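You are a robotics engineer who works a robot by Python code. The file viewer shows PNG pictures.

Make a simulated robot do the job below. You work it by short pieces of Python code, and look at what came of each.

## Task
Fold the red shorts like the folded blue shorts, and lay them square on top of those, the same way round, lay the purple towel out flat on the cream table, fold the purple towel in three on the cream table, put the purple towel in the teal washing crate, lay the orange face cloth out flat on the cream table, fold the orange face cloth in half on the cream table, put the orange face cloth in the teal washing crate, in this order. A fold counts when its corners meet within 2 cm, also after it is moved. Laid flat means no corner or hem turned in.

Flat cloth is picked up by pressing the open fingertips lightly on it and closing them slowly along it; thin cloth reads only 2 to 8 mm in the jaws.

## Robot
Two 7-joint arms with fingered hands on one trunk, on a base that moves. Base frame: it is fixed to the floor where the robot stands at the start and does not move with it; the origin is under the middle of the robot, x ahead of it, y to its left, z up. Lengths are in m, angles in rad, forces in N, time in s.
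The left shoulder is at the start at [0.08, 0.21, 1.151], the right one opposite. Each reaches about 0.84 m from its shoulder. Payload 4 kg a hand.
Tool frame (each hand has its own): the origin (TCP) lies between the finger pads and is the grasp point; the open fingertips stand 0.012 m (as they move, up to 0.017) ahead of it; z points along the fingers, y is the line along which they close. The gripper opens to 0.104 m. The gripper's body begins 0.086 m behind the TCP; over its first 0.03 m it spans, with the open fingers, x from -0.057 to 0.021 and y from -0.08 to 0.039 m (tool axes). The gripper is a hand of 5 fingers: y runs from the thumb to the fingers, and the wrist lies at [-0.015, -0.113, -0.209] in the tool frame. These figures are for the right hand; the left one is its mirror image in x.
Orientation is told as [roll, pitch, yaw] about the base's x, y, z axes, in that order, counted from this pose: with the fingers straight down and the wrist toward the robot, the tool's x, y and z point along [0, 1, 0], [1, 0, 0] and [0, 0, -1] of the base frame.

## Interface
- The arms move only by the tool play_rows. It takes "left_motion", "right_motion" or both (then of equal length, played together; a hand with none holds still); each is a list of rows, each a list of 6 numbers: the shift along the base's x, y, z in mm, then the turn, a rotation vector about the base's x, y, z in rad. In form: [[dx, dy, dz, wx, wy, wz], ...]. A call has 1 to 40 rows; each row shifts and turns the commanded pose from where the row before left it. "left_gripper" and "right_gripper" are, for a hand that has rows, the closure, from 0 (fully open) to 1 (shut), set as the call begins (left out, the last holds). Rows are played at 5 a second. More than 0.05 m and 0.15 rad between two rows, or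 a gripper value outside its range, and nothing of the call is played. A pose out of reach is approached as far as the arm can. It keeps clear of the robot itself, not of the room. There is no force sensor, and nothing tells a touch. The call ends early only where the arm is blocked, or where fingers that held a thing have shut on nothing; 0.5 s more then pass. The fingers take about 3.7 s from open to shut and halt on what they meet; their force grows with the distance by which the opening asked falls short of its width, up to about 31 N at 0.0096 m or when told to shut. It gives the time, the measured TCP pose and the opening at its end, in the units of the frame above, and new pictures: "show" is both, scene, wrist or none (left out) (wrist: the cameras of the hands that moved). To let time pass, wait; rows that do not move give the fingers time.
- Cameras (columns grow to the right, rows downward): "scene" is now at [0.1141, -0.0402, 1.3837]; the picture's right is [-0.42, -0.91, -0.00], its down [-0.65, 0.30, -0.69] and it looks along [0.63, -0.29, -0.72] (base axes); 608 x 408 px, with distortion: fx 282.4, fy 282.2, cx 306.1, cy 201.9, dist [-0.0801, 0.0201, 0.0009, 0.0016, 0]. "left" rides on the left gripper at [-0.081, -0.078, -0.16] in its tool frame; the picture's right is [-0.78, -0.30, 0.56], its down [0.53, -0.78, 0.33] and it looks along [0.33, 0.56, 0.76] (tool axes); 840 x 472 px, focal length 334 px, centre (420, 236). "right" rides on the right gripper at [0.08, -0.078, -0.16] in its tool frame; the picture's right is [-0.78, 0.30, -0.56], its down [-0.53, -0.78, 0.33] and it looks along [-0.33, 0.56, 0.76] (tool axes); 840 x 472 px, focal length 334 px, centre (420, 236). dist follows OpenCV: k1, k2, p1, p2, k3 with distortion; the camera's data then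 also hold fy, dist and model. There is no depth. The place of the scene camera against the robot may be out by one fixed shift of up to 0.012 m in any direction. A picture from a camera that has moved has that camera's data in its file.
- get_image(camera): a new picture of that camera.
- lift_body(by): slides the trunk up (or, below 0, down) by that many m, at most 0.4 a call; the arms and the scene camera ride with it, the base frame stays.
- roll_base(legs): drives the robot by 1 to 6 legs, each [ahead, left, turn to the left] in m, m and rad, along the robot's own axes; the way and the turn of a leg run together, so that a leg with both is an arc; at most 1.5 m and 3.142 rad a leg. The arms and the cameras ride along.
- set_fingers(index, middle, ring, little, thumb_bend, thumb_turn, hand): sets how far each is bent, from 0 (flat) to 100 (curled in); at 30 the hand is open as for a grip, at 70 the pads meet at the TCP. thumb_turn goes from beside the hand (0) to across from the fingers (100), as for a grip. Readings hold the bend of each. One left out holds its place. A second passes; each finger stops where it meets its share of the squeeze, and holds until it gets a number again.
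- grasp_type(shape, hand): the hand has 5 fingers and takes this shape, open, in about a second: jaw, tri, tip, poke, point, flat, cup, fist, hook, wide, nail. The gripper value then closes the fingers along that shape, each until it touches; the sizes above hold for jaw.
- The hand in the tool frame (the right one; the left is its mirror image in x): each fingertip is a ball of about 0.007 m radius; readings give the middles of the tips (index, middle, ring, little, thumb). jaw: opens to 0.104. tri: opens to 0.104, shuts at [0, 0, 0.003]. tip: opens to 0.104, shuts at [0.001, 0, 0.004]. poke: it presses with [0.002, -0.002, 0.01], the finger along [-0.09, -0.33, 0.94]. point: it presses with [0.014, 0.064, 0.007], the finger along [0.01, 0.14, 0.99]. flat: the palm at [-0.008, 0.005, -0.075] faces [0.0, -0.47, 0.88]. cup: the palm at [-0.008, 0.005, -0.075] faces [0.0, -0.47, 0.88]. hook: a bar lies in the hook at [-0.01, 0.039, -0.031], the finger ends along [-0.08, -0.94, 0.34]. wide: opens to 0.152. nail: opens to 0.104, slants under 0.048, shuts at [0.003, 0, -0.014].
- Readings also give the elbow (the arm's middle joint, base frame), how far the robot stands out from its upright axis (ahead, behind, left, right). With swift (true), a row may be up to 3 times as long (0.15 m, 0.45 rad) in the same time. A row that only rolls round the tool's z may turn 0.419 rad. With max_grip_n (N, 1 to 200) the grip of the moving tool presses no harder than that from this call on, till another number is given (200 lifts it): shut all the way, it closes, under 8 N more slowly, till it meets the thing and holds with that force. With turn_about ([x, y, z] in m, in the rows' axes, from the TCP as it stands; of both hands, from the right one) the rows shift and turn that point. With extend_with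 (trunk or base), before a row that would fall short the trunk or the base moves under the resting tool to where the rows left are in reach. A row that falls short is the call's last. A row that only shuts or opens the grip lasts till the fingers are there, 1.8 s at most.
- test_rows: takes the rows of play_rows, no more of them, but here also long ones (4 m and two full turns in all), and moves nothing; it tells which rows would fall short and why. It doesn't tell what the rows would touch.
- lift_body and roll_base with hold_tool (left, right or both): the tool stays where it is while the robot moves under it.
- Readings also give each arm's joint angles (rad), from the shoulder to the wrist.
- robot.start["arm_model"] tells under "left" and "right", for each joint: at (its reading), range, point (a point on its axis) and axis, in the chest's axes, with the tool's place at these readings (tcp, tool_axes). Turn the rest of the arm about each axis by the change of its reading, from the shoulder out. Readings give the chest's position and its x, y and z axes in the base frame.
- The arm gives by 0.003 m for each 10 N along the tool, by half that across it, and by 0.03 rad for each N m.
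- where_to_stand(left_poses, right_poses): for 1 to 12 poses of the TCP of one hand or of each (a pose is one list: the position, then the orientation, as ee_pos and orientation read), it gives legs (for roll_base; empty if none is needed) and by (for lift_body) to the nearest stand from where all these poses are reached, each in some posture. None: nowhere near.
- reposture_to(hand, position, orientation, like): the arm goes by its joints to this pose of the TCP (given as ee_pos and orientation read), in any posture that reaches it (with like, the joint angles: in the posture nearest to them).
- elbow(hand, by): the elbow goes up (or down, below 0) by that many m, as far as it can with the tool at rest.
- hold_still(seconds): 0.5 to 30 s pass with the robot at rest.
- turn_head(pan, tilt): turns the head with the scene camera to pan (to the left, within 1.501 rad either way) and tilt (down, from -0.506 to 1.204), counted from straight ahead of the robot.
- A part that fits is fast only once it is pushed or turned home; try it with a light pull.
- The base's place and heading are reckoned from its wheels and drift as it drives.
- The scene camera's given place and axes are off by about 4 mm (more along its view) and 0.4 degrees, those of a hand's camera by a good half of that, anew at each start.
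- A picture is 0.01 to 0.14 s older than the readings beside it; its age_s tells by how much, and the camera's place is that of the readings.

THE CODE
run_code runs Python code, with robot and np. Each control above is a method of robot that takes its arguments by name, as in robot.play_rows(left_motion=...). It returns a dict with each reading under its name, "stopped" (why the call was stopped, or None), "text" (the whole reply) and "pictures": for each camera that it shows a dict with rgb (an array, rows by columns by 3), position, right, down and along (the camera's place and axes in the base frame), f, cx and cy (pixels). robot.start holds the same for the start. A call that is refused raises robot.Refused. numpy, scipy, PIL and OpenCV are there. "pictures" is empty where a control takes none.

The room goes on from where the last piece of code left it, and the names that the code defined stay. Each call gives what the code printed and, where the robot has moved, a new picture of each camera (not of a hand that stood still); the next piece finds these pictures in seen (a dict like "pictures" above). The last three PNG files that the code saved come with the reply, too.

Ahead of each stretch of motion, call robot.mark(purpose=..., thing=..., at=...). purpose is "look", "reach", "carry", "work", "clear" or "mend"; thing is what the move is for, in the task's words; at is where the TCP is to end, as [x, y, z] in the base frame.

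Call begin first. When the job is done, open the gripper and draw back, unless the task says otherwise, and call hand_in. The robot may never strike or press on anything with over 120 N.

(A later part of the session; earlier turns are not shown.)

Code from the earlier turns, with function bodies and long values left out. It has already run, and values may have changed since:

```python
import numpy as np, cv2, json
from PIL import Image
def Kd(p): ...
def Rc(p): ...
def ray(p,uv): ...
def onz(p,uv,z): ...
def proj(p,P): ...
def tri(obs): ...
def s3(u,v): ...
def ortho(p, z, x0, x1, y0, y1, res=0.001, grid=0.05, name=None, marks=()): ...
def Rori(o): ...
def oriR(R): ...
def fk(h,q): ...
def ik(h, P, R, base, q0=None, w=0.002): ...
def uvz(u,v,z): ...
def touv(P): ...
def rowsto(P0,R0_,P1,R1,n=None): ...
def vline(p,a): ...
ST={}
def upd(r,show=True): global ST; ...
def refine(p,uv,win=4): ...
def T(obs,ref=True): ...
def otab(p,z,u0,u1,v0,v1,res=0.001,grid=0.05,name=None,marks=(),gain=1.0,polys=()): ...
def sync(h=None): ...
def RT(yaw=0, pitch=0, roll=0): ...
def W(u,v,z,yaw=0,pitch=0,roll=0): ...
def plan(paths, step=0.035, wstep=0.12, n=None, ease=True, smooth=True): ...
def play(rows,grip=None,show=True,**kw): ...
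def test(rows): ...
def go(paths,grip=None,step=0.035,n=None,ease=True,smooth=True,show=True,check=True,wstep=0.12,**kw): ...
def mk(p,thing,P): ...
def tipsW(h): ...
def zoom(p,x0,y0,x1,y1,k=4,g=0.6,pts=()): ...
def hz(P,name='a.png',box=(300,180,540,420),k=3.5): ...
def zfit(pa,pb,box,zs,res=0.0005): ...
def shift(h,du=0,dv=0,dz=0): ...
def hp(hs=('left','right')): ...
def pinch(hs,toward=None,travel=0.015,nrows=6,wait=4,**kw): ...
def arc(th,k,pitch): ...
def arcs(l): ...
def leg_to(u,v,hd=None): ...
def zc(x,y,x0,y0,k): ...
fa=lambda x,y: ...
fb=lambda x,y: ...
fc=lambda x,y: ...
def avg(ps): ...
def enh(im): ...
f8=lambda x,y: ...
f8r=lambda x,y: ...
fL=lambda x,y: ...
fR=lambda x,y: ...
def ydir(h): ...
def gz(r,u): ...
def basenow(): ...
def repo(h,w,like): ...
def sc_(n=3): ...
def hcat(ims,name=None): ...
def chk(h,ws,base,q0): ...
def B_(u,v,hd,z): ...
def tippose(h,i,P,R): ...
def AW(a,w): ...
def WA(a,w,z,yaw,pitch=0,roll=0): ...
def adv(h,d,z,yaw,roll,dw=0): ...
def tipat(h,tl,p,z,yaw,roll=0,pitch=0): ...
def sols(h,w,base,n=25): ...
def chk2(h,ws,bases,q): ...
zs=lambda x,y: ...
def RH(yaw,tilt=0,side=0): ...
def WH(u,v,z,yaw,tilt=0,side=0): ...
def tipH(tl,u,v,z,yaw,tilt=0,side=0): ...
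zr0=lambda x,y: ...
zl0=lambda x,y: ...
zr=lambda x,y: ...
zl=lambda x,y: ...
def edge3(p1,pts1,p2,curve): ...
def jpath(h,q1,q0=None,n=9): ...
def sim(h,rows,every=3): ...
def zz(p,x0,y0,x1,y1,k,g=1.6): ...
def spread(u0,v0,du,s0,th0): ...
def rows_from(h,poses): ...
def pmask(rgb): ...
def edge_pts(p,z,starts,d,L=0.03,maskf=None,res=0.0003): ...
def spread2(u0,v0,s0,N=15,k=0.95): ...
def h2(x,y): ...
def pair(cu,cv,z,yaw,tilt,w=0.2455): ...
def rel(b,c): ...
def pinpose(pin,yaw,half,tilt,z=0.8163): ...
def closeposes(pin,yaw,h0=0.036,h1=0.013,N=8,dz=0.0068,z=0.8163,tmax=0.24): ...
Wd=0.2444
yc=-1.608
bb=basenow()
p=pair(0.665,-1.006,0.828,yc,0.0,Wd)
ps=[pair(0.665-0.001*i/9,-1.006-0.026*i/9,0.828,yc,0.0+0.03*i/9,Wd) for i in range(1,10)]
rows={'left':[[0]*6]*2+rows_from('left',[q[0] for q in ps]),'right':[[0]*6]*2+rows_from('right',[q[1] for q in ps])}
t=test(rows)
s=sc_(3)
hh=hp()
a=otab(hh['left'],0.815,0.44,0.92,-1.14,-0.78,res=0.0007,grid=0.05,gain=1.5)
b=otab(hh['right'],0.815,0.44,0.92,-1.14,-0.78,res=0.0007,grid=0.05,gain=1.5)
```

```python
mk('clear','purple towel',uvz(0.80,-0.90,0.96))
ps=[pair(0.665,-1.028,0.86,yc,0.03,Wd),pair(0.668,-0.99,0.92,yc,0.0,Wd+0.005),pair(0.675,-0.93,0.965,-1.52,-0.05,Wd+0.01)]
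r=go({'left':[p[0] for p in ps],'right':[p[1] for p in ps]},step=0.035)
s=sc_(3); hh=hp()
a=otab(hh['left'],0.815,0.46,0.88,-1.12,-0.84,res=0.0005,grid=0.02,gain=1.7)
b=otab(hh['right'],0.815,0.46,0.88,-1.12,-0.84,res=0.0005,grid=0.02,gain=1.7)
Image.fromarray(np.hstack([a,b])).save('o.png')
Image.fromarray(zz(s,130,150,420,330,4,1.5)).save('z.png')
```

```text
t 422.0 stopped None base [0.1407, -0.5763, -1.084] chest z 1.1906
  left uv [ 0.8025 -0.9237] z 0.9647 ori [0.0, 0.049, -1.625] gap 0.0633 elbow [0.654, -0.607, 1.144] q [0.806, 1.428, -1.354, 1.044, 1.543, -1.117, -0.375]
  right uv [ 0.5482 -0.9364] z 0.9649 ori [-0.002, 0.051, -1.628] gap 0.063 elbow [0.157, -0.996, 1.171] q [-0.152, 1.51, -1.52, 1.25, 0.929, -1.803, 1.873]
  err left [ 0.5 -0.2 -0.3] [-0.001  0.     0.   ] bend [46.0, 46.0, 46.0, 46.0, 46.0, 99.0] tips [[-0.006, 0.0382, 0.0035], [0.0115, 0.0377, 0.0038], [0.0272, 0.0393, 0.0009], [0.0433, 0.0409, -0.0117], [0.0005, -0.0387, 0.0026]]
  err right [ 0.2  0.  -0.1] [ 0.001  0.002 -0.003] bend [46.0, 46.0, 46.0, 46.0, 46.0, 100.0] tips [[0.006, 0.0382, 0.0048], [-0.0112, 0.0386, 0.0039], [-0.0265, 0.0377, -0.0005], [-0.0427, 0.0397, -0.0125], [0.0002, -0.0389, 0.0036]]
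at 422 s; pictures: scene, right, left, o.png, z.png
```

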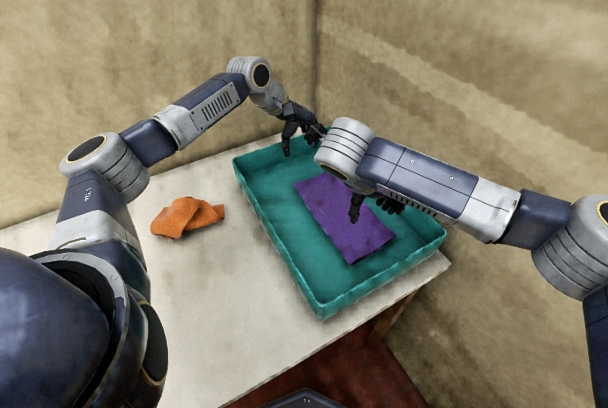

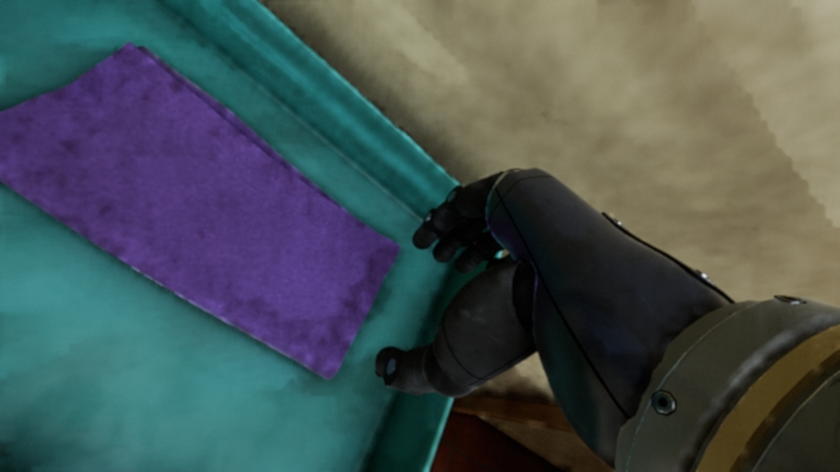

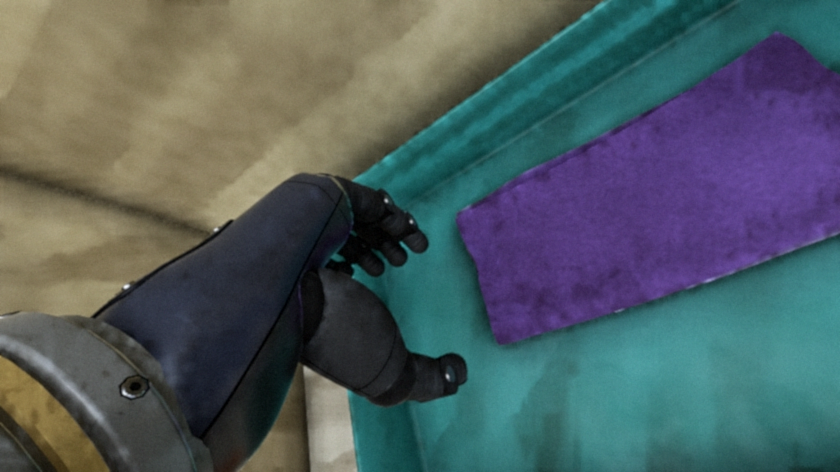

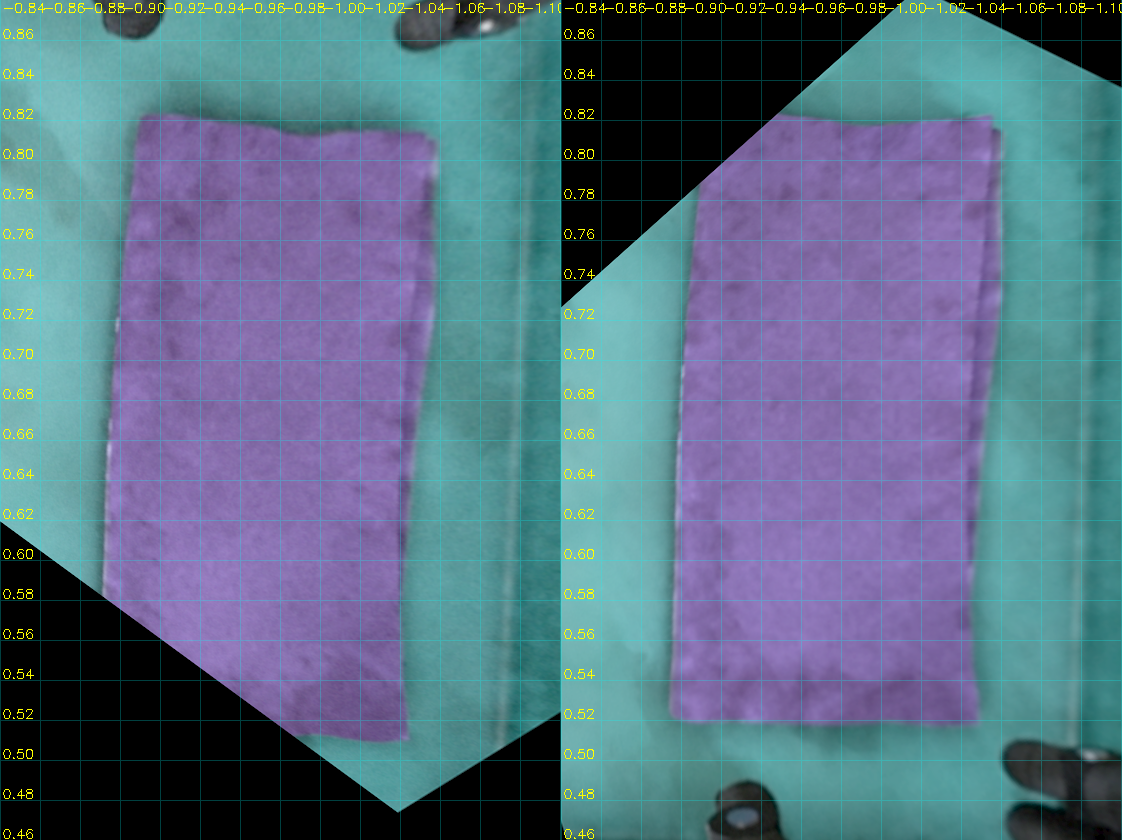

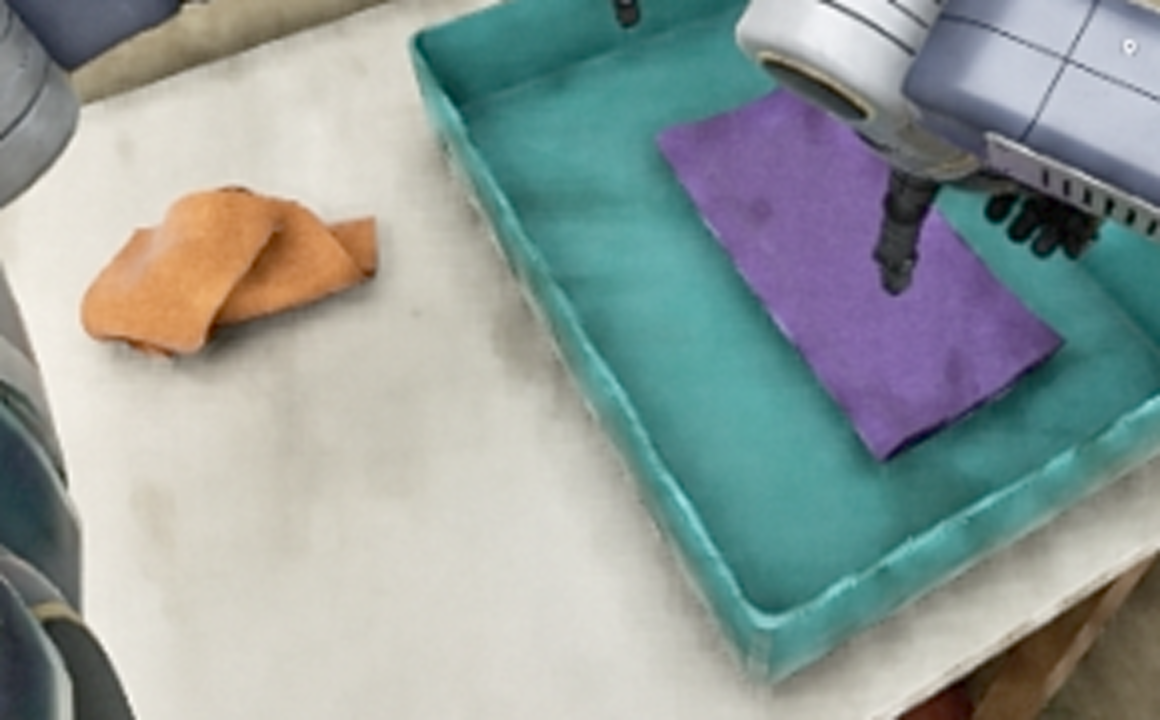

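```python
S_cr=s;H_cr=hh
mk('reach','orange face cloth',uvz(0.82,-0.55,0.965))
r=robot.roll_base(legs=[leg_to(0.22,-0.52,-0.38)]);upd(r);sync();print(r['stopped'])
s=sc_(3); hh=hp()
for h in('left','right'): Image.fromarray(hh[h]['rgb']).save(h+'.png')
otab(s,0.815,0.7,1.05,-0.75,-0.4,res=0.0005,name='o.png',gain=1.0)
```

```text
t 424.5 stopped None base [0.1647, -0.5412, -0.466] chest z 1.1906
  left uv [ 0.9238 -0.4703] z 0.9647 ori [0.0, 0.049, -1.012] gap 0.0633 elbow [0.603, -0.269, 1.144] q [0.806, 1.428, -1.354, 1.042, 1.545, -1.119, -0.377]
  right uv [ 0.723  -0.6271] z 0.9644 ori [-0.002, 0.049, -1.016] gap 0.063 elbow [0.42, -0.872, 1.171] q [-0.154, 1.508, -1.52, 1.248, 0.929, -1.801, 1.873]
None
at 425 s; pictures: scene, right, left, left.png, right.png, o.png
```

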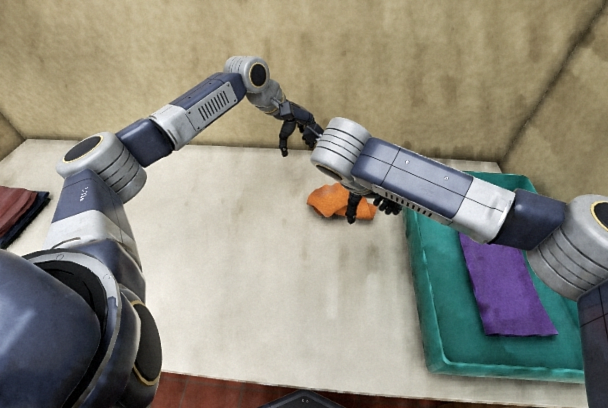

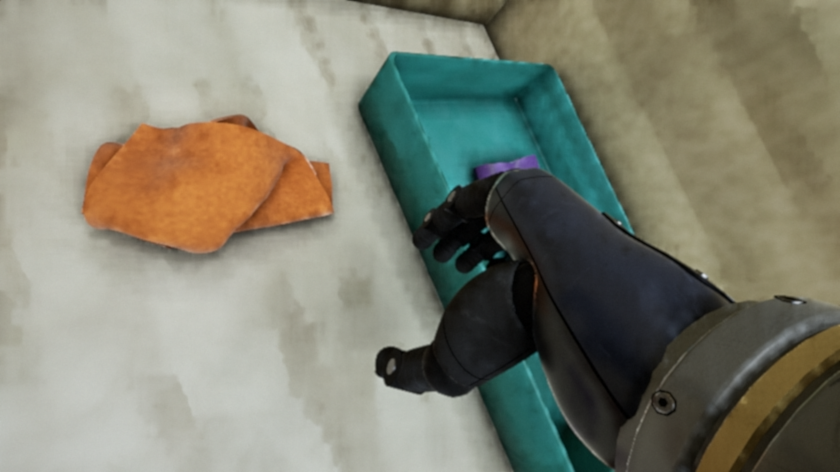

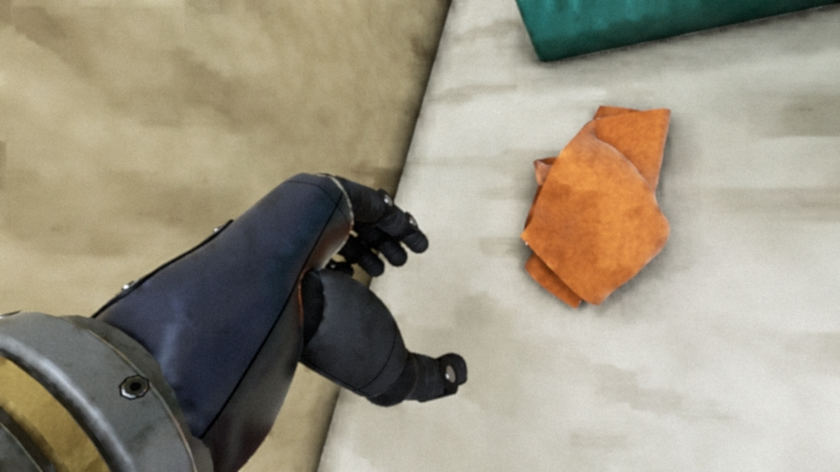

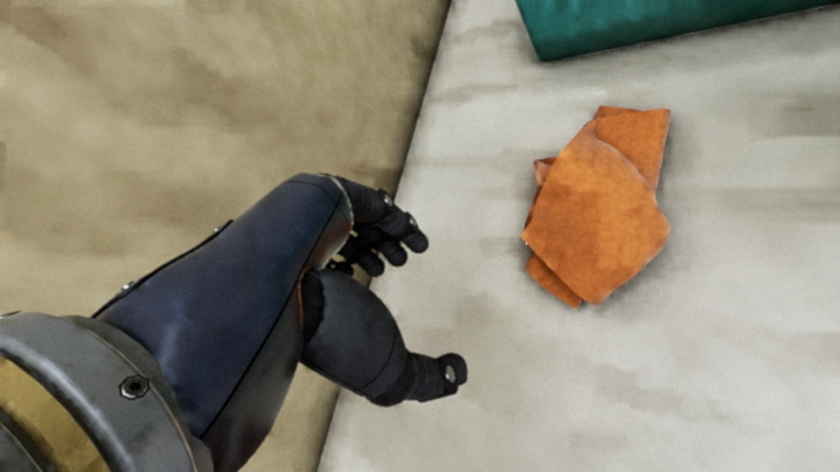

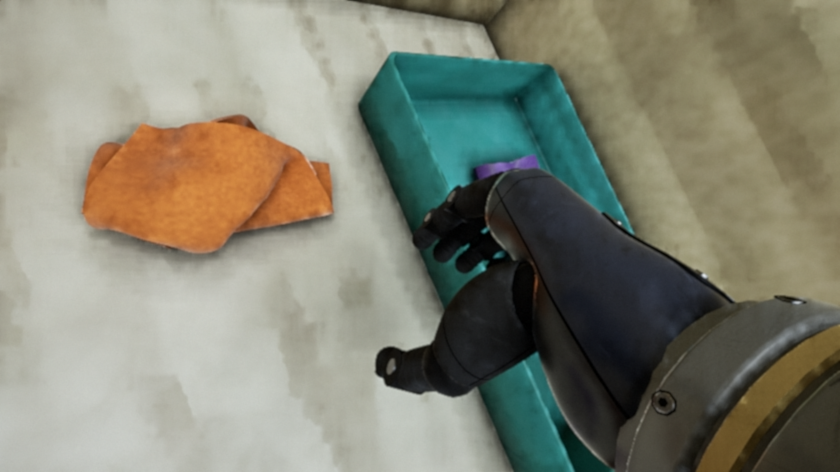

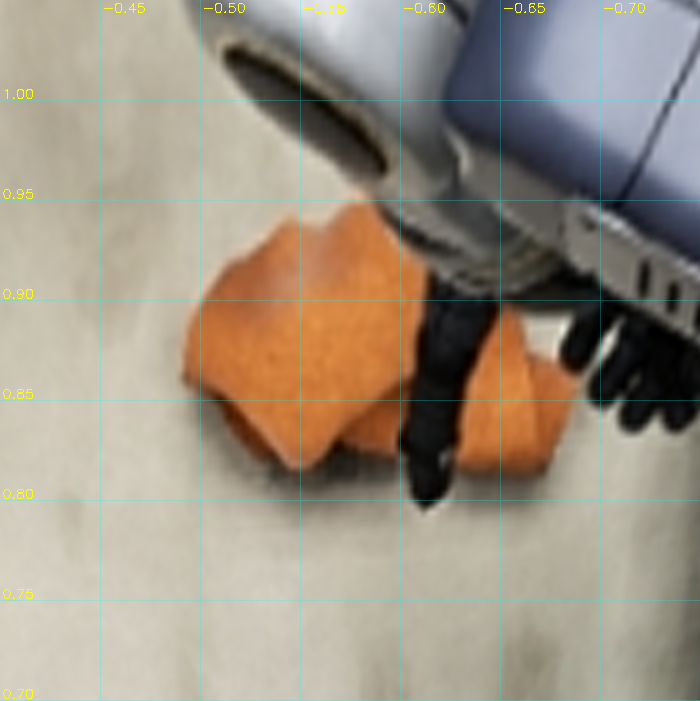

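```python
HF={h:avg([robot.get_image(camera=h)['pictures'][h] for _ in range(4)]) for h in('left','right')}
SF=s
def zs(p,x0,y0,x1,y1,k,g=1.0,sharp=1.2):
    im=p['rgb'][y0:y1,x0:x1].astype(np.float32)
    im=im+sharp*(im-cv2.GaussianBlur(im,(0,0),2.0))
    im=np.clip(im,0,255); im=(255*(im/255.)**(1/g)).astype(np.uint8)
    return cv2.resize(im,None,fx=k,fy=k,interpolation=cv2.INTER_CUBIC)
Image.fromarray(zs(HF['left'],500,90,700,320,5)).save('l.png')
Image.fromarray(zs(HF['right'],70,100,350,270,5)).save('r.png')
Image.fromarray(zs(S_cr,140,185,235,250,12)).save('s.png')
for h in HF: print(h,touv(np.array(HF[h]['position'])),HF[h]['position'][2])
```

```text
left [ 0.8171 -0.465 ] 1.1279
right [ 0.7442 -0.5229] 1.1278
at 425 s; pictures: l.png, r.png, s.png
```

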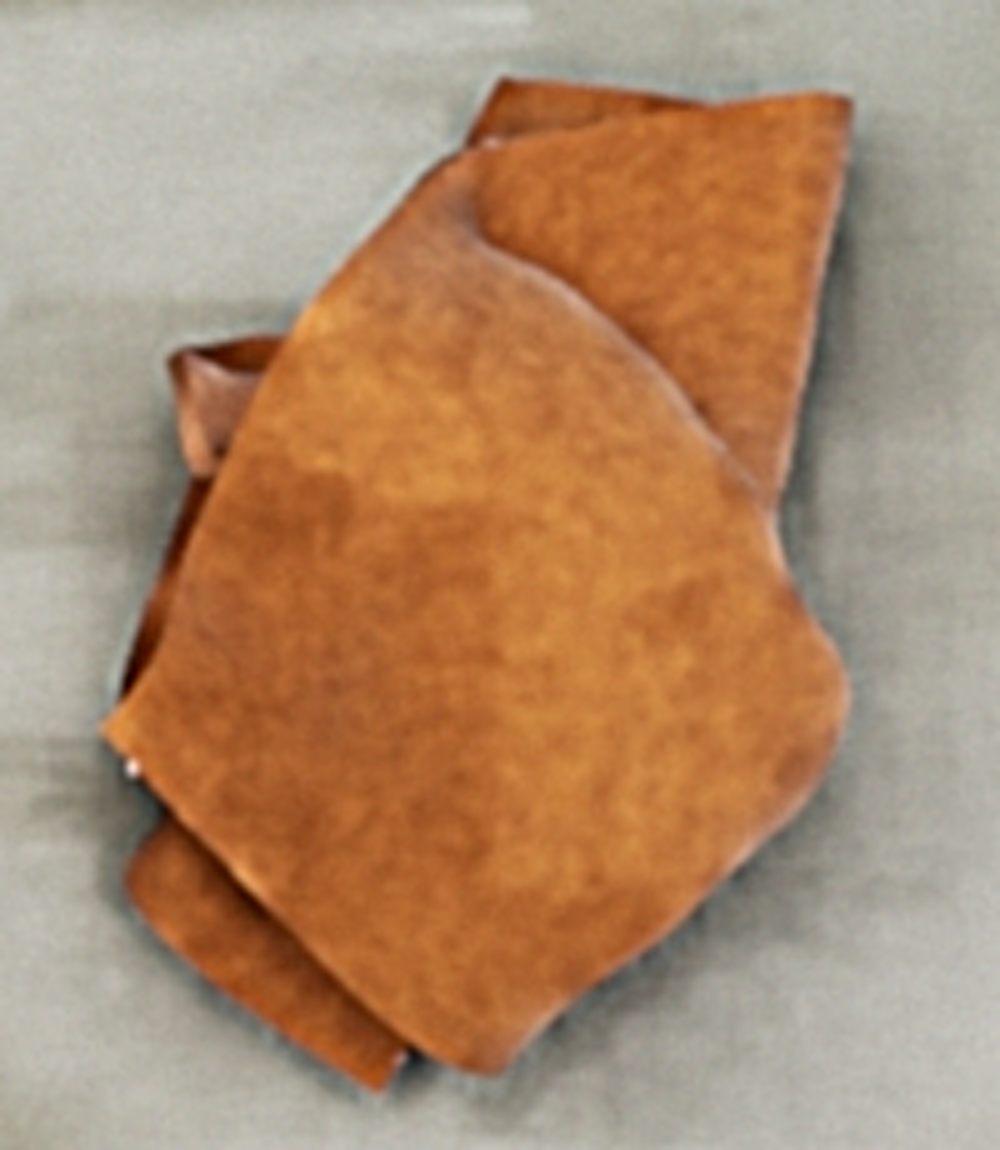

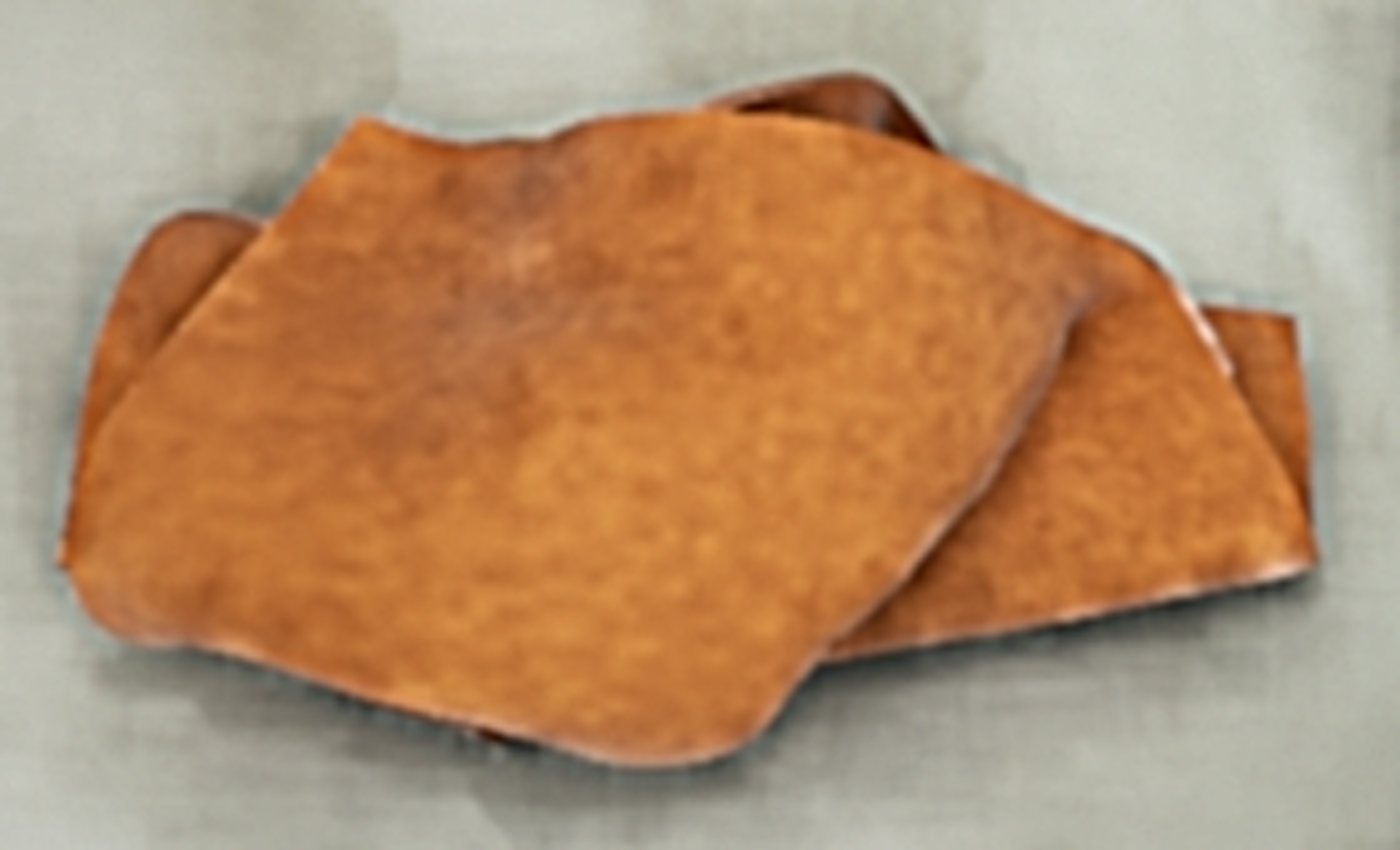

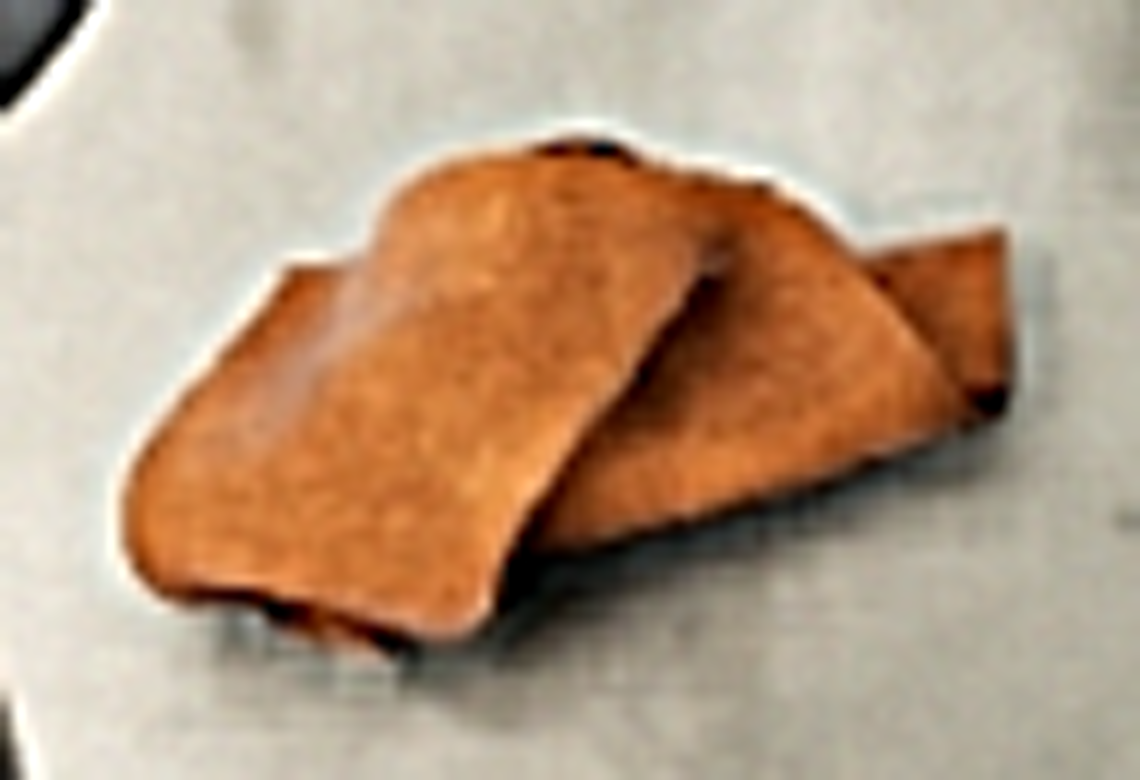

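```python
L=lambda x,y:(HF['left'],zc(x,y,500,90,5)); Rr=lambda x,y:(HF['right'],zc(x,y,70,100,5))
pts={}
for nm,(a,b) in dict(A=((105,735),(360,118)),B=((505,78),(1295,318)),F1=((850,95),(1316,566)),K=((470,160),(1150,262)),N=((848,700),(665,765)),M=((490,1075),(110,630)),Q=((378,1092),(60,560)),S=((172,358),(860,75)),R=((130,880),(185,212)),V=((480,235),(1080,305))).items():
    print(nm,end=' ');pts[nm]=T([L(*a),Rr(*b)],False)
a=otab(HF['left'],0.825,0.76,1.0,-0.72,-0.45,res=0.0004,grid=0.02,gain=1.0)
b=otab(HF['right'],0.825,0.76,1.0,-0.72,-0.45,res=0.0004,grid=0.02,gain=1.0)
Image.fromarray(np.hstack([a,b])).save('o.png')
```

```text
A [ 0.9212 -0.5486] 0.8384 [0.002, 0.002]
B [ 0.8733 -0.6936] 0.8148 [0.0019, 0.0019]
F1 [ 0.8177 -0.6699] 0.8274 [0.0004, 0.0004]
K [ 0.8693 -0.6469] 0.8594 [0.0024, 0.0024]
N [ 0.8111 -0.554 ] 0.8527 [0.0015, 0.0015]
M [ 0.8545 -0.5001] 0.8275 [0.002, 0.002]
Q [ 0.8739 -0.4963] 0.8073 [0.0021, 0.0021]
S [ 0.9162 -0.6176] 0.8496 [0.0012, 0.0012]
R [ 0.917  -0.5251] 0.8241 [0.0019, 0.0019]
V [ 0.8669 -0.6353] 0.8533 [0.0015, 0.0015]
at 425 s; pictures: o.png
```

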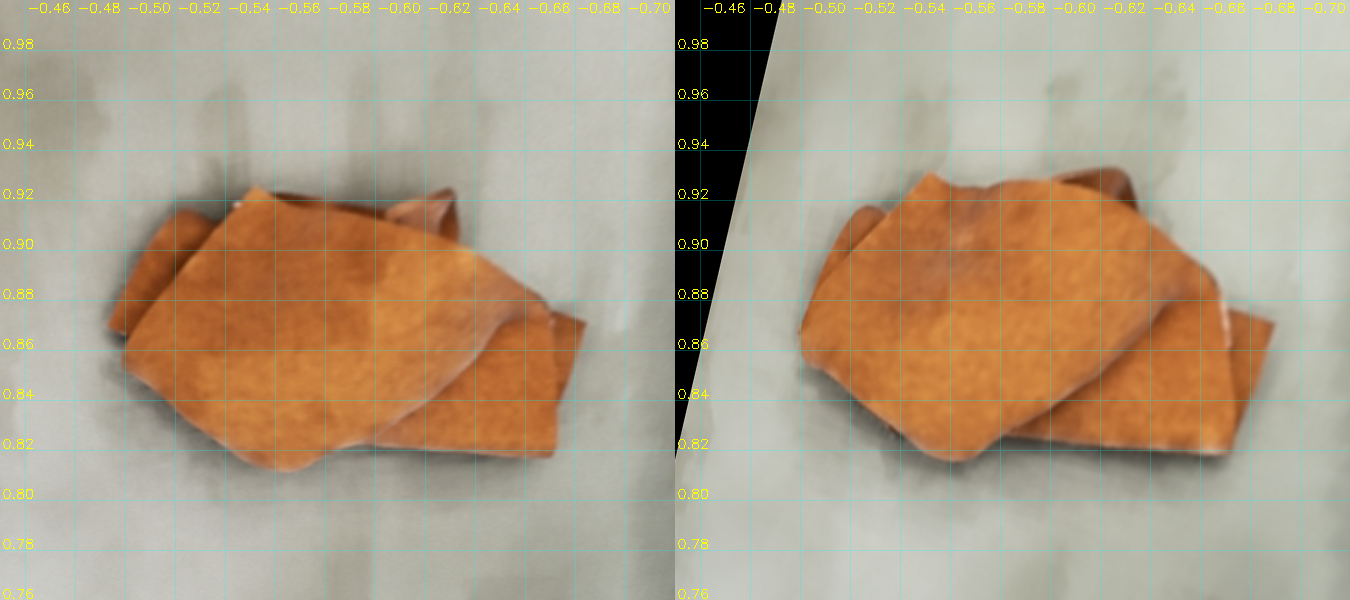

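```python
def omask(rgb):
    f=rgb.astype(float);return (f[...,0]-f[...,2])/(f.sum(2)+30)
# far silhouette of the top layer seen from each camera, as u(v) on several heights
for z in(0.835,0.845,0.855):
    print(z,'R',edge_pts(HF['right'],z,[(0.915,v) for v in(-0.555,-0.565,-0.575,-0.585,-0.595)],(-1,0),0.03,omask))
    print(z,'S',edge_pts(SF,z,[(0.905,v) for v in(-0.555,-0.565,-0.575)],(-1,0),0.035,omask))
    print(z,'Ledge',[touv(onz(*L(*p),z)).round(4).tolist() for p in[(105,735),(150,672),(175,600),(205,500),(250,405)]])
for b in[basenow(),B_(0.24,-0.56,-0.36,1.19)]:
    ws=[tipH((0,0.03,0.004),0.932,-0.563,0.83,-0.1,th) for th in(-0.4,-0.5,-0.62)]
    chk2('left',ws,[b]*3,ST['left_joint angles'])
```

```text
0.835 R [[0.9225, -0.555], [0.9189, -0.565], [0.9192, -0.575], [0.9216, -0.585], [0.9216, -0.595]]
0.835 S [[0.9139, -0.555], [0.9181, -0.565], [0.9271, -0.575]]
0.835 Ledge [[0.9211, -0.5479], [0.9148, -0.5605], [0.9124, -0.5746], [0.9099, -0.5946], [0.9045, -0.6137]]
0.845 R [[0.9156, -0.555], [0.9129, -0.565], [0.9138, -0.575], [0.9156, -0.585], [0.9162, -0.595]]
0.845 S [[0.9046, -0.555], [0.9091, -0.565], [0.9172, -0.575]]
0.845 Ledge [[0.9175, -0.545], [0.9114, -0.5572], [0.9091, -0.5709], [0.9067, -0.5901], [0.9015, -0.6086]]
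0.855 R [[0.909, -0.555], [0.9069, -0.565], [0.9087, -0.575], [0.9096, -0.585], [0.9108, -0.595]]
0.855 S [[0.8959, -0.555], [0.9001, -0.565], [0.9049, -0.575]]
0.855 Ledge [[0.914, -0.5422], [0.9081, -0.5539], [0.9059, -0.5672], [0.9036, -0.5857], [0.8985, -0.6035]]
left [ 0.9061 -0.5604] 0.845 [ 0.31  1.36 -1.55  0.6   1.3  -1.2   0.6 ] 0.0 elb [ 0.6629 -0.3454] 1.128 wr [ 0.8845 -0.5428] 1.083
left [ 0.9077 -0.5606] 0.848 [ 0.18  1.37 -1.5   0.33  1.37 -1.28  0.43] 0.0 elb [ 0.6618 -0.3828] 1.131 wr [ 0.909  -0.5468] 1.083
left [ 0.91   -0.5608] 0.851 [ 0.05  1.39 -1.45  0.05  1.43 -1.34  0.27] 0.0102 elb [ 0.6557 -0.4206] 1.136 wr [ 0.9248 -0.5449] 1.086
left [ 0.9061 -0.5604] 0.845 [ 0.49  1.34 -1.57  0.84  1.24 -1.23  0.66] 0.0 elb [ 0.6754 -0.331 ] 1.122 wr [ 0.8845 -0.543 ] 1.08
left [ 0.9077 -0.5606] 0.848 [ 0.4   1.35 -1.52  0.66  1.32 -1.3   0.54] 0.0 elb [ 0.6791 -0.3568] 1.124 wr [ 0.9086 -0.5481] 1.085
left [ 0.91   -0.5608] 0.851 [ 0.25  1.37 -1.47  0.34  1.4  -1.4   0.35] 0.0 elb [ 0.6819 -0.4017] 1.129 wr [ 0.9401 -0.5493] 1.086
at 425 s; pictures: none, as the robot has not moved
```

```python
yA=-0.12;tA=-0.5
fp=lambda u,v,z,half: tipH((0.0025,half,0.004),u,v,z,yA,tA)
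wR=[WH(0.70,-0.665,0.97,-0.7,0),WH(0.68,-0.70,0.975,-0.45,0),WH(0.68,-0.70,0.975,-0.45,0)]
wL=[WH(0.915,-0.50,0.95,-0.6,-0.2),fp(0.932,-0.560,0.885,0.031),fp(0.932,-0.5635,0.852,0.031)]
chk2('right',wR[:2],[basenow()]*2,ST['right_joint angles']);chk2('left',wL+[fp(0.93,-0.5635,0.829,0.031)],[basenow()]*4,ST['left_joint angles'])
print(test(plan({'left':wL+[fp(0.93,-0.5635,0.829,0.031)],'right':wR+wR[-1:]})))
```

```text
right [ 0.7   -0.665] 0.97 [ 0.05  1.52 -1.56  1.52  0.89 -1.72  1.76] 0.0 elb [ 0.487  -0.8808] 1.176 wr [ 0.6025 -0.6034] 1.179
right [ 0.68 -0.7 ] 0.975 [ 0.28  1.53 -1.56  1.72  0.89 -1.56  1.53] 0.0 elb [ 0.4478 -0.9382] 1.18 wr [ 0.5724 -0.6642] 1.185
left [ 0.915 -0.5  ] 0.95 [ 0.66  1.48 -1.46  1.    1.39 -1.17  0.1 ] 0.0 elb [ 0.648  -0.2424] 1.161 wr [ 0.8657 -0.4498] 1.178
left [ 0.9066 -0.5595] 0.903 [ 0.24  1.47 -1.5   0.44  1.39 -1.38  0.45] 0.0 elb [ 0.6671 -0.3671] 1.158 wr [ 0.9101 -0.5426] 1.144
left [ 0.9066 -0.563 ] 0.87 [ 0.2   1.41 -1.5   0.38  1.39 -1.32  0.43] 0.0 elb [ 0.6642 -0.3775] 1.142 wr [ 0.9086 -0.5491] 1.108
left [ 0.9046 -0.563 ] 0.847 [ 0.19  1.37 -1.51  0.35  1.38 -1.28  0.42] 0.0 elb [ 0.6616 -0.3808] 1.131 wr [ 0.9076 -0.5465] 1.083
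every row is in reach
at 425 s; pictures: scene
```

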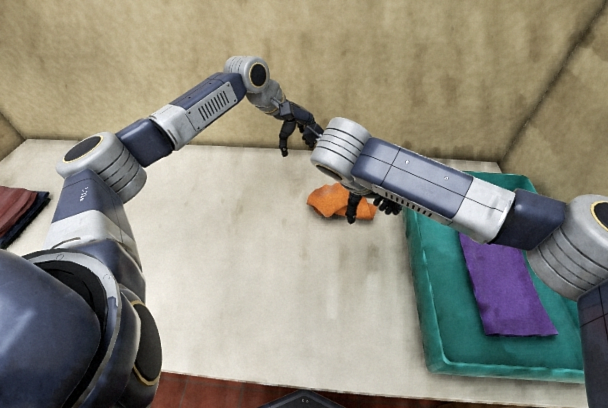

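```python
mk('reach','orange face cloth',fp(0.93,-0.5635,0.829,0.031)[0])
r=go({'left':wL,'right':wR},grip={'left':0.55},step=0.03,wstep=0.1)
s=sc_(3); hh=hp()
print([ (touv(t).round(4).tolist(),round(t[2],4)) for t in tipsW('left')])
Image.fromarray(zs(hh['left'],330,170,630,420,4,1.3,0.7)).save('l.png')
Image.fromarray(zs(s,295,150,395,235,10,1.2,0.7)).save('s.png')
```

```text
t 427.4 stopped None base [0.1647, -0.5412, -0.466] chest z 1.1904
  left uv [ 0.9071 -0.5644] z 0.8701 ori [0.003, 0.501, -0.225] gap 0.0465 elbow [0.622, -0.4411, 1.143] q [0.215, 1.415, -1.508, 0.415, 1.382, -1.321, 0.456]
  right uv [ 0.6793 -0.7013] z 0.9752 ori [0.0, 0.003, -0.56] gap 0.063 elbow [0.346, -0.981, 1.177] q [0.288, 1.527, -1.55, 1.742, 0.887, -1.578, 1.536]
  err left [ 0.3 -1.5 -0.3] [ 0.003  0.    -0.001] bend [52.0, 52.0, 52.0, 52.0, 52.0, 100.0] tips [[-0.0053, 0.0303, 0.0036], [0.0109, 0.0301, 0.0044], [0.0274, 0.0309, -0.0001], [0.0429, 0.0325, -0.0117], [0.0003, -0.0308, 0.0026]]
  err right [-0.8 -1.2  0.2] [ 0.002  0.003 -0.005] bend [46.0, 46.0, 46.0, 46.0, 46.0, 100.0] tips [[0.006, 0.0382, 0.0048], [-0.0112, 0.0386, 0.0039], [-0.0265, 0.0377, -0.0005], [-0.0427, 0.0397, -0.0125], [0.0002, -0.0389, 0.0036]]
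[([0.9311, -0.5727], np.float64(0.8524)), ([0.9325, -0.5565], np.float64(0.8518)), ([0.9373, -0.5405], np.float64(0.8554)), ([0.9461, -0.526], np.float64(0.8649)), ([0.879, -0.5608], np.float64(0.8826))]
at 427 s; pictures: scene, right, left, l.png, s.png
```

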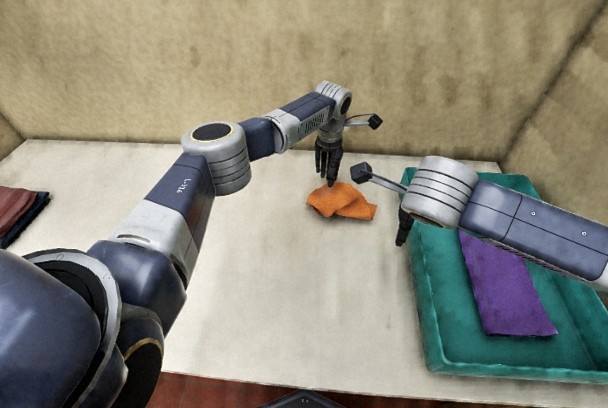

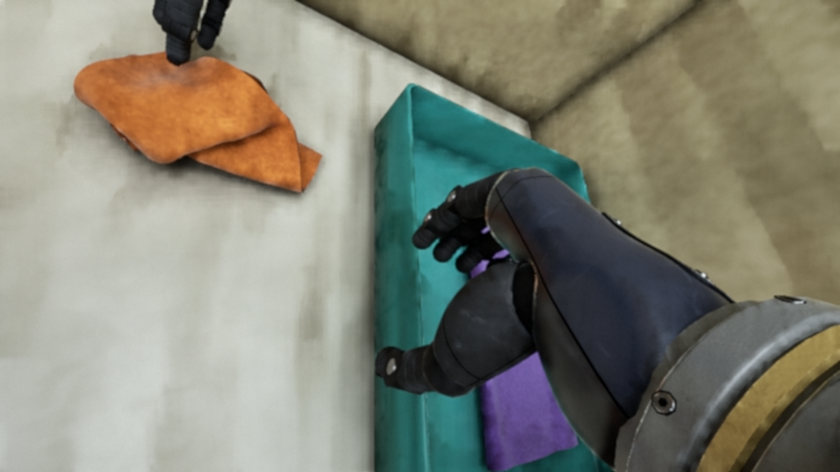

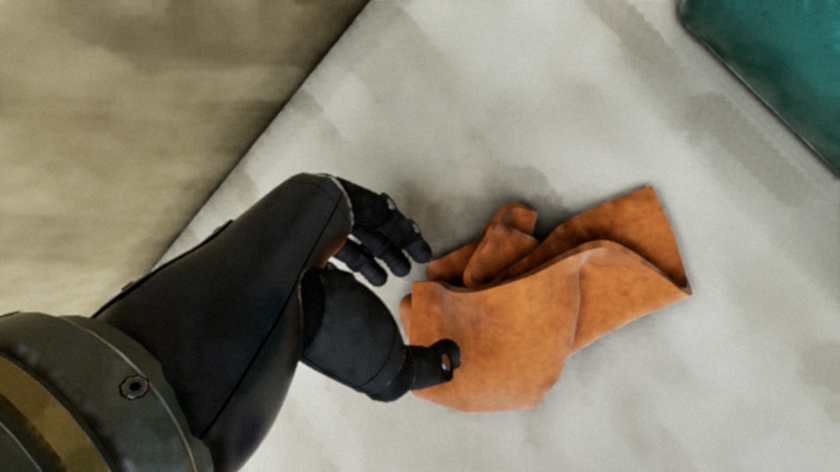

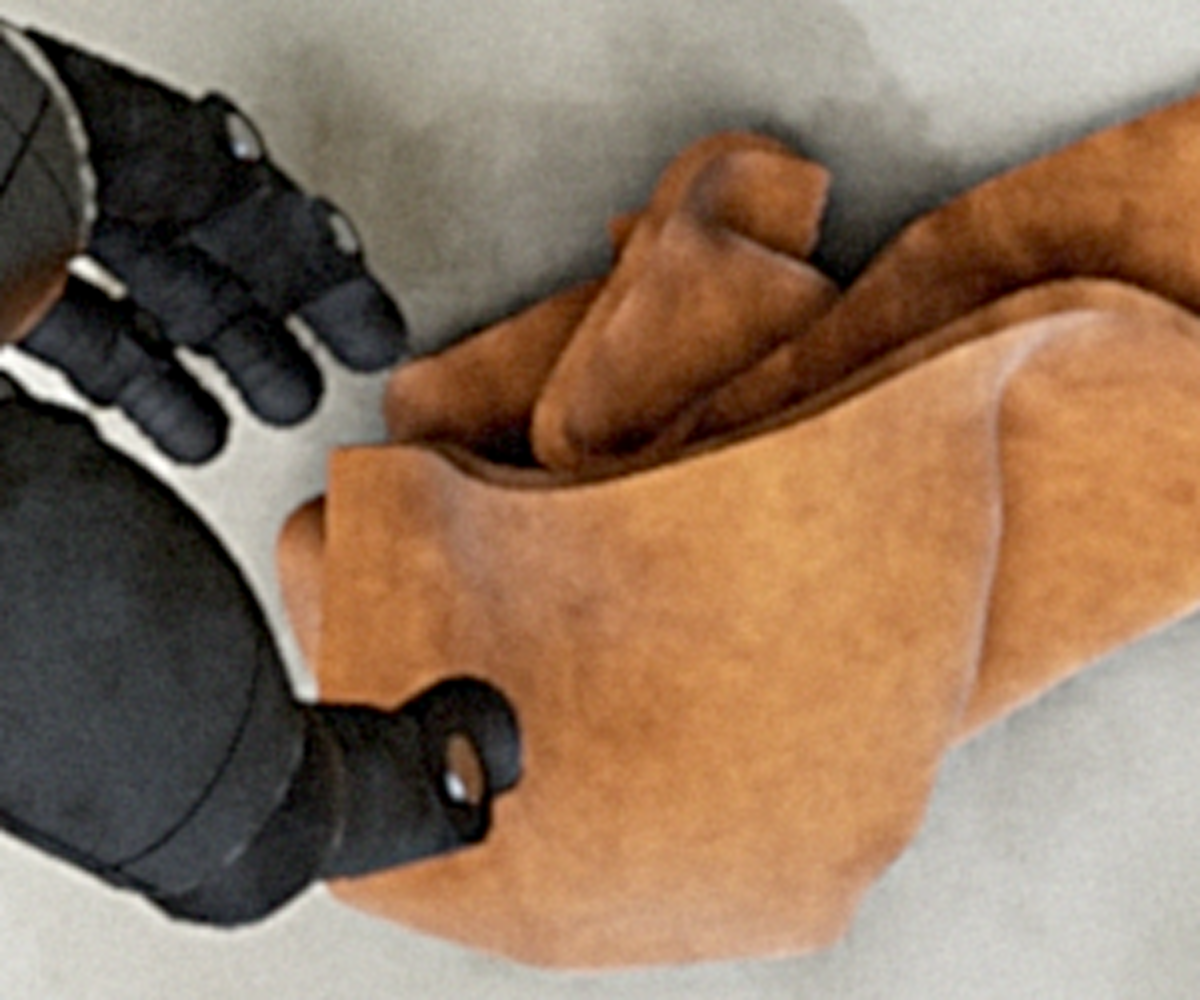

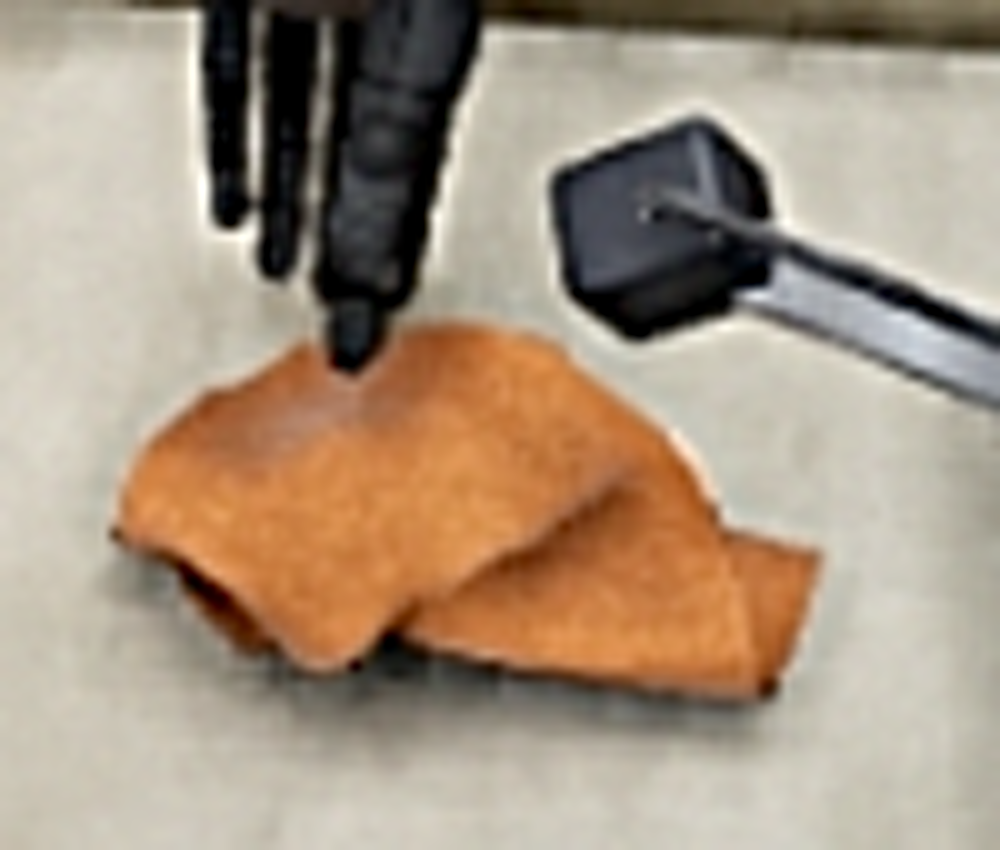

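```python
H2=hh
L2=lambda x,y:(H2['left'],zc(x,y,330,170,4))
print('A',end=' ');A3=T([L(105,735),L2(331,448)],False)
print('B',end=' ');B3=T([L(505,78),(H2['left'],(652,185.5))],False)
print('F1',end=' ');T([L(850,95),(H2['left'],(691,292))],False)
# edge curve: match by epipolar crossing
def curve3(pa,ca,pb,cb):
    cb=np.array(cb,float);tt=np.linspace(0,len(cb)-1,300);cbi=np.c_[np.interp(tt,range(len(cb)),cb[:,0]),np.interp(tt,range(len(cb)),cb[:,1])]
    out=[]
    for a in ca:
        best=None
        for b in cbi:
            X,e=tri([(pa,a),(pb,b)])
            if best is None or e[0]<best[1]: best=(X,e[0])
        out.append((touv(best[0]).round(4).tolist(),round(best[0][2],4),best[1]))
    return out
ca=[zc(x,y,330,170,4) for x,y in[(380,447),(425,446),(470,470),(530,487),(600,480),(720,450)]]
cb=[zc(x,y,500,90,5) for x,y in[(105,735),(150,672),(175,600),(205,500),(250,405),(310,310),(400,215),(470,155)]]
for o in curve3(H2['left'],ca,HF['left'],cb): print(o)
for nm,p in dict(lowerL=(392,385),lowerM=(520,320),Sleft=(535,430)).items():
    print(nm,[(z,touv(onz(*L2(*p),z)).round(3).tolist()) for z in(0.805,0.815,0.825,0.835)])
print(touv(np.array(H2['left']['position'])),H2['left']['position'][2])
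```

```text
A [ 0.9216 -0.5481] 0.834 [0.0002, 0.0002]
B [ 0.8743 -0.7013] 0.8015 [0.0002, 0.0002]
F1 [ 0.8174 -0.6739] 0.8211 [0.0001, 0.0001]
([0.9165, -0.5562], np.float64(0.8359), 0.0)
([0.9115, -0.565], np.float64(0.8414), 0.0)
([0.9041, -0.5746], np.float64(0.8575), 0.0)
([0.8973, -0.5846], np.float64(0.8698), 0.0)
([0.8926, -0.5943], np.float64(0.874), 0.0)
([0.8865, -0.6091], np.float64(0.8736), 0.0)
lowerL [(0.805, [0.926, -0.553]), (0.815, [0.925, -0.557]), (0.825, [0.924, -0.561]), (0.835, [0.923, -0.565])]
lowerM [(0.805, [0.92, -0.581]), (0.815, [0.919, -0.584]), (0.825, [0.918, -0.586]), (0.835, [0.918, -0.589])]
Sleft [(0.805, [0.902, -0.57]), (0.815, [0.902, -0.573]), (0.825, [0.902, -0.576]), (0.835, [0.902, -0.579])]
[ 0.9052 -0.6462] 1.0471
at 427 s; pictures: none, as the robot has not moved
```

```python
yA=-0.05
r=go({'left':[fp(0.936,-0.554,0.838,0.031),fp(0.935,-0.553,0.824,0.031)]},n=4,show=False)
hA=hp(['left'])
ps=[]
for i in range(1,9):
    hf=0.031-(0.031-0.008)*i/8
    u=np.interp(i,[0,4,8],[0.935,0.914,0.900]);z=np.interp(i,[0,3,8],[0.824,0.8245,0.839])
    ps.append(fp(u,-0.553,z,hf))
rows={'left':rows_from('left',ps)+[[0,0,1,0,0,0]]*3}
t=test(rows);print(t)
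r=play(rows,{'left':1.0})
hh=hp()
Image.fromarray(np.hstack([zs(hA['left'],350,200,550,400,3,1.3,0.7),zs(hh['left'],350,200,550,400,3,1.3,0.7)])).save('l.png')
```

```text
every row is in reach
t 431.8 stopped None base [0.1647, -0.5412, -0.466] chest z 1.1904
  left uv [ 0.8946 -0.5549] z 0.8495 ori [0.003, 0.503, -0.157] gap 0.0 elbow [0.623, -0.418, 1.134] q [0.29, 1.382, -1.559, 0.545, 1.379, -1.295, 0.588]
  right uv [ 0.6794 -0.7012] z 0.9752 ori [0.0, 0.003, -0.56] gap 0.063 elbow [0.346, -0.981, 1.177] q [0.288, 1.527, -1.55, 1.742, 0.887, -1.576, 1.536]
  err left [-0.2  0.4  0.2] [ 0.003  0.003 -0.003] bend [67.0, 70.0, 72.0, 72.0, 71.0, 100.0] tips [[-0.0061, 0.0068, 0.0052], [0.0122, 0.0052, 0.0053], [0.0273, 0.0009, 0.0], [0.0423, 0.0015, -0.0129], [0.0005, -0.0092, 0.0042]]
at 432 s; pictures: scene, left, l.png
```

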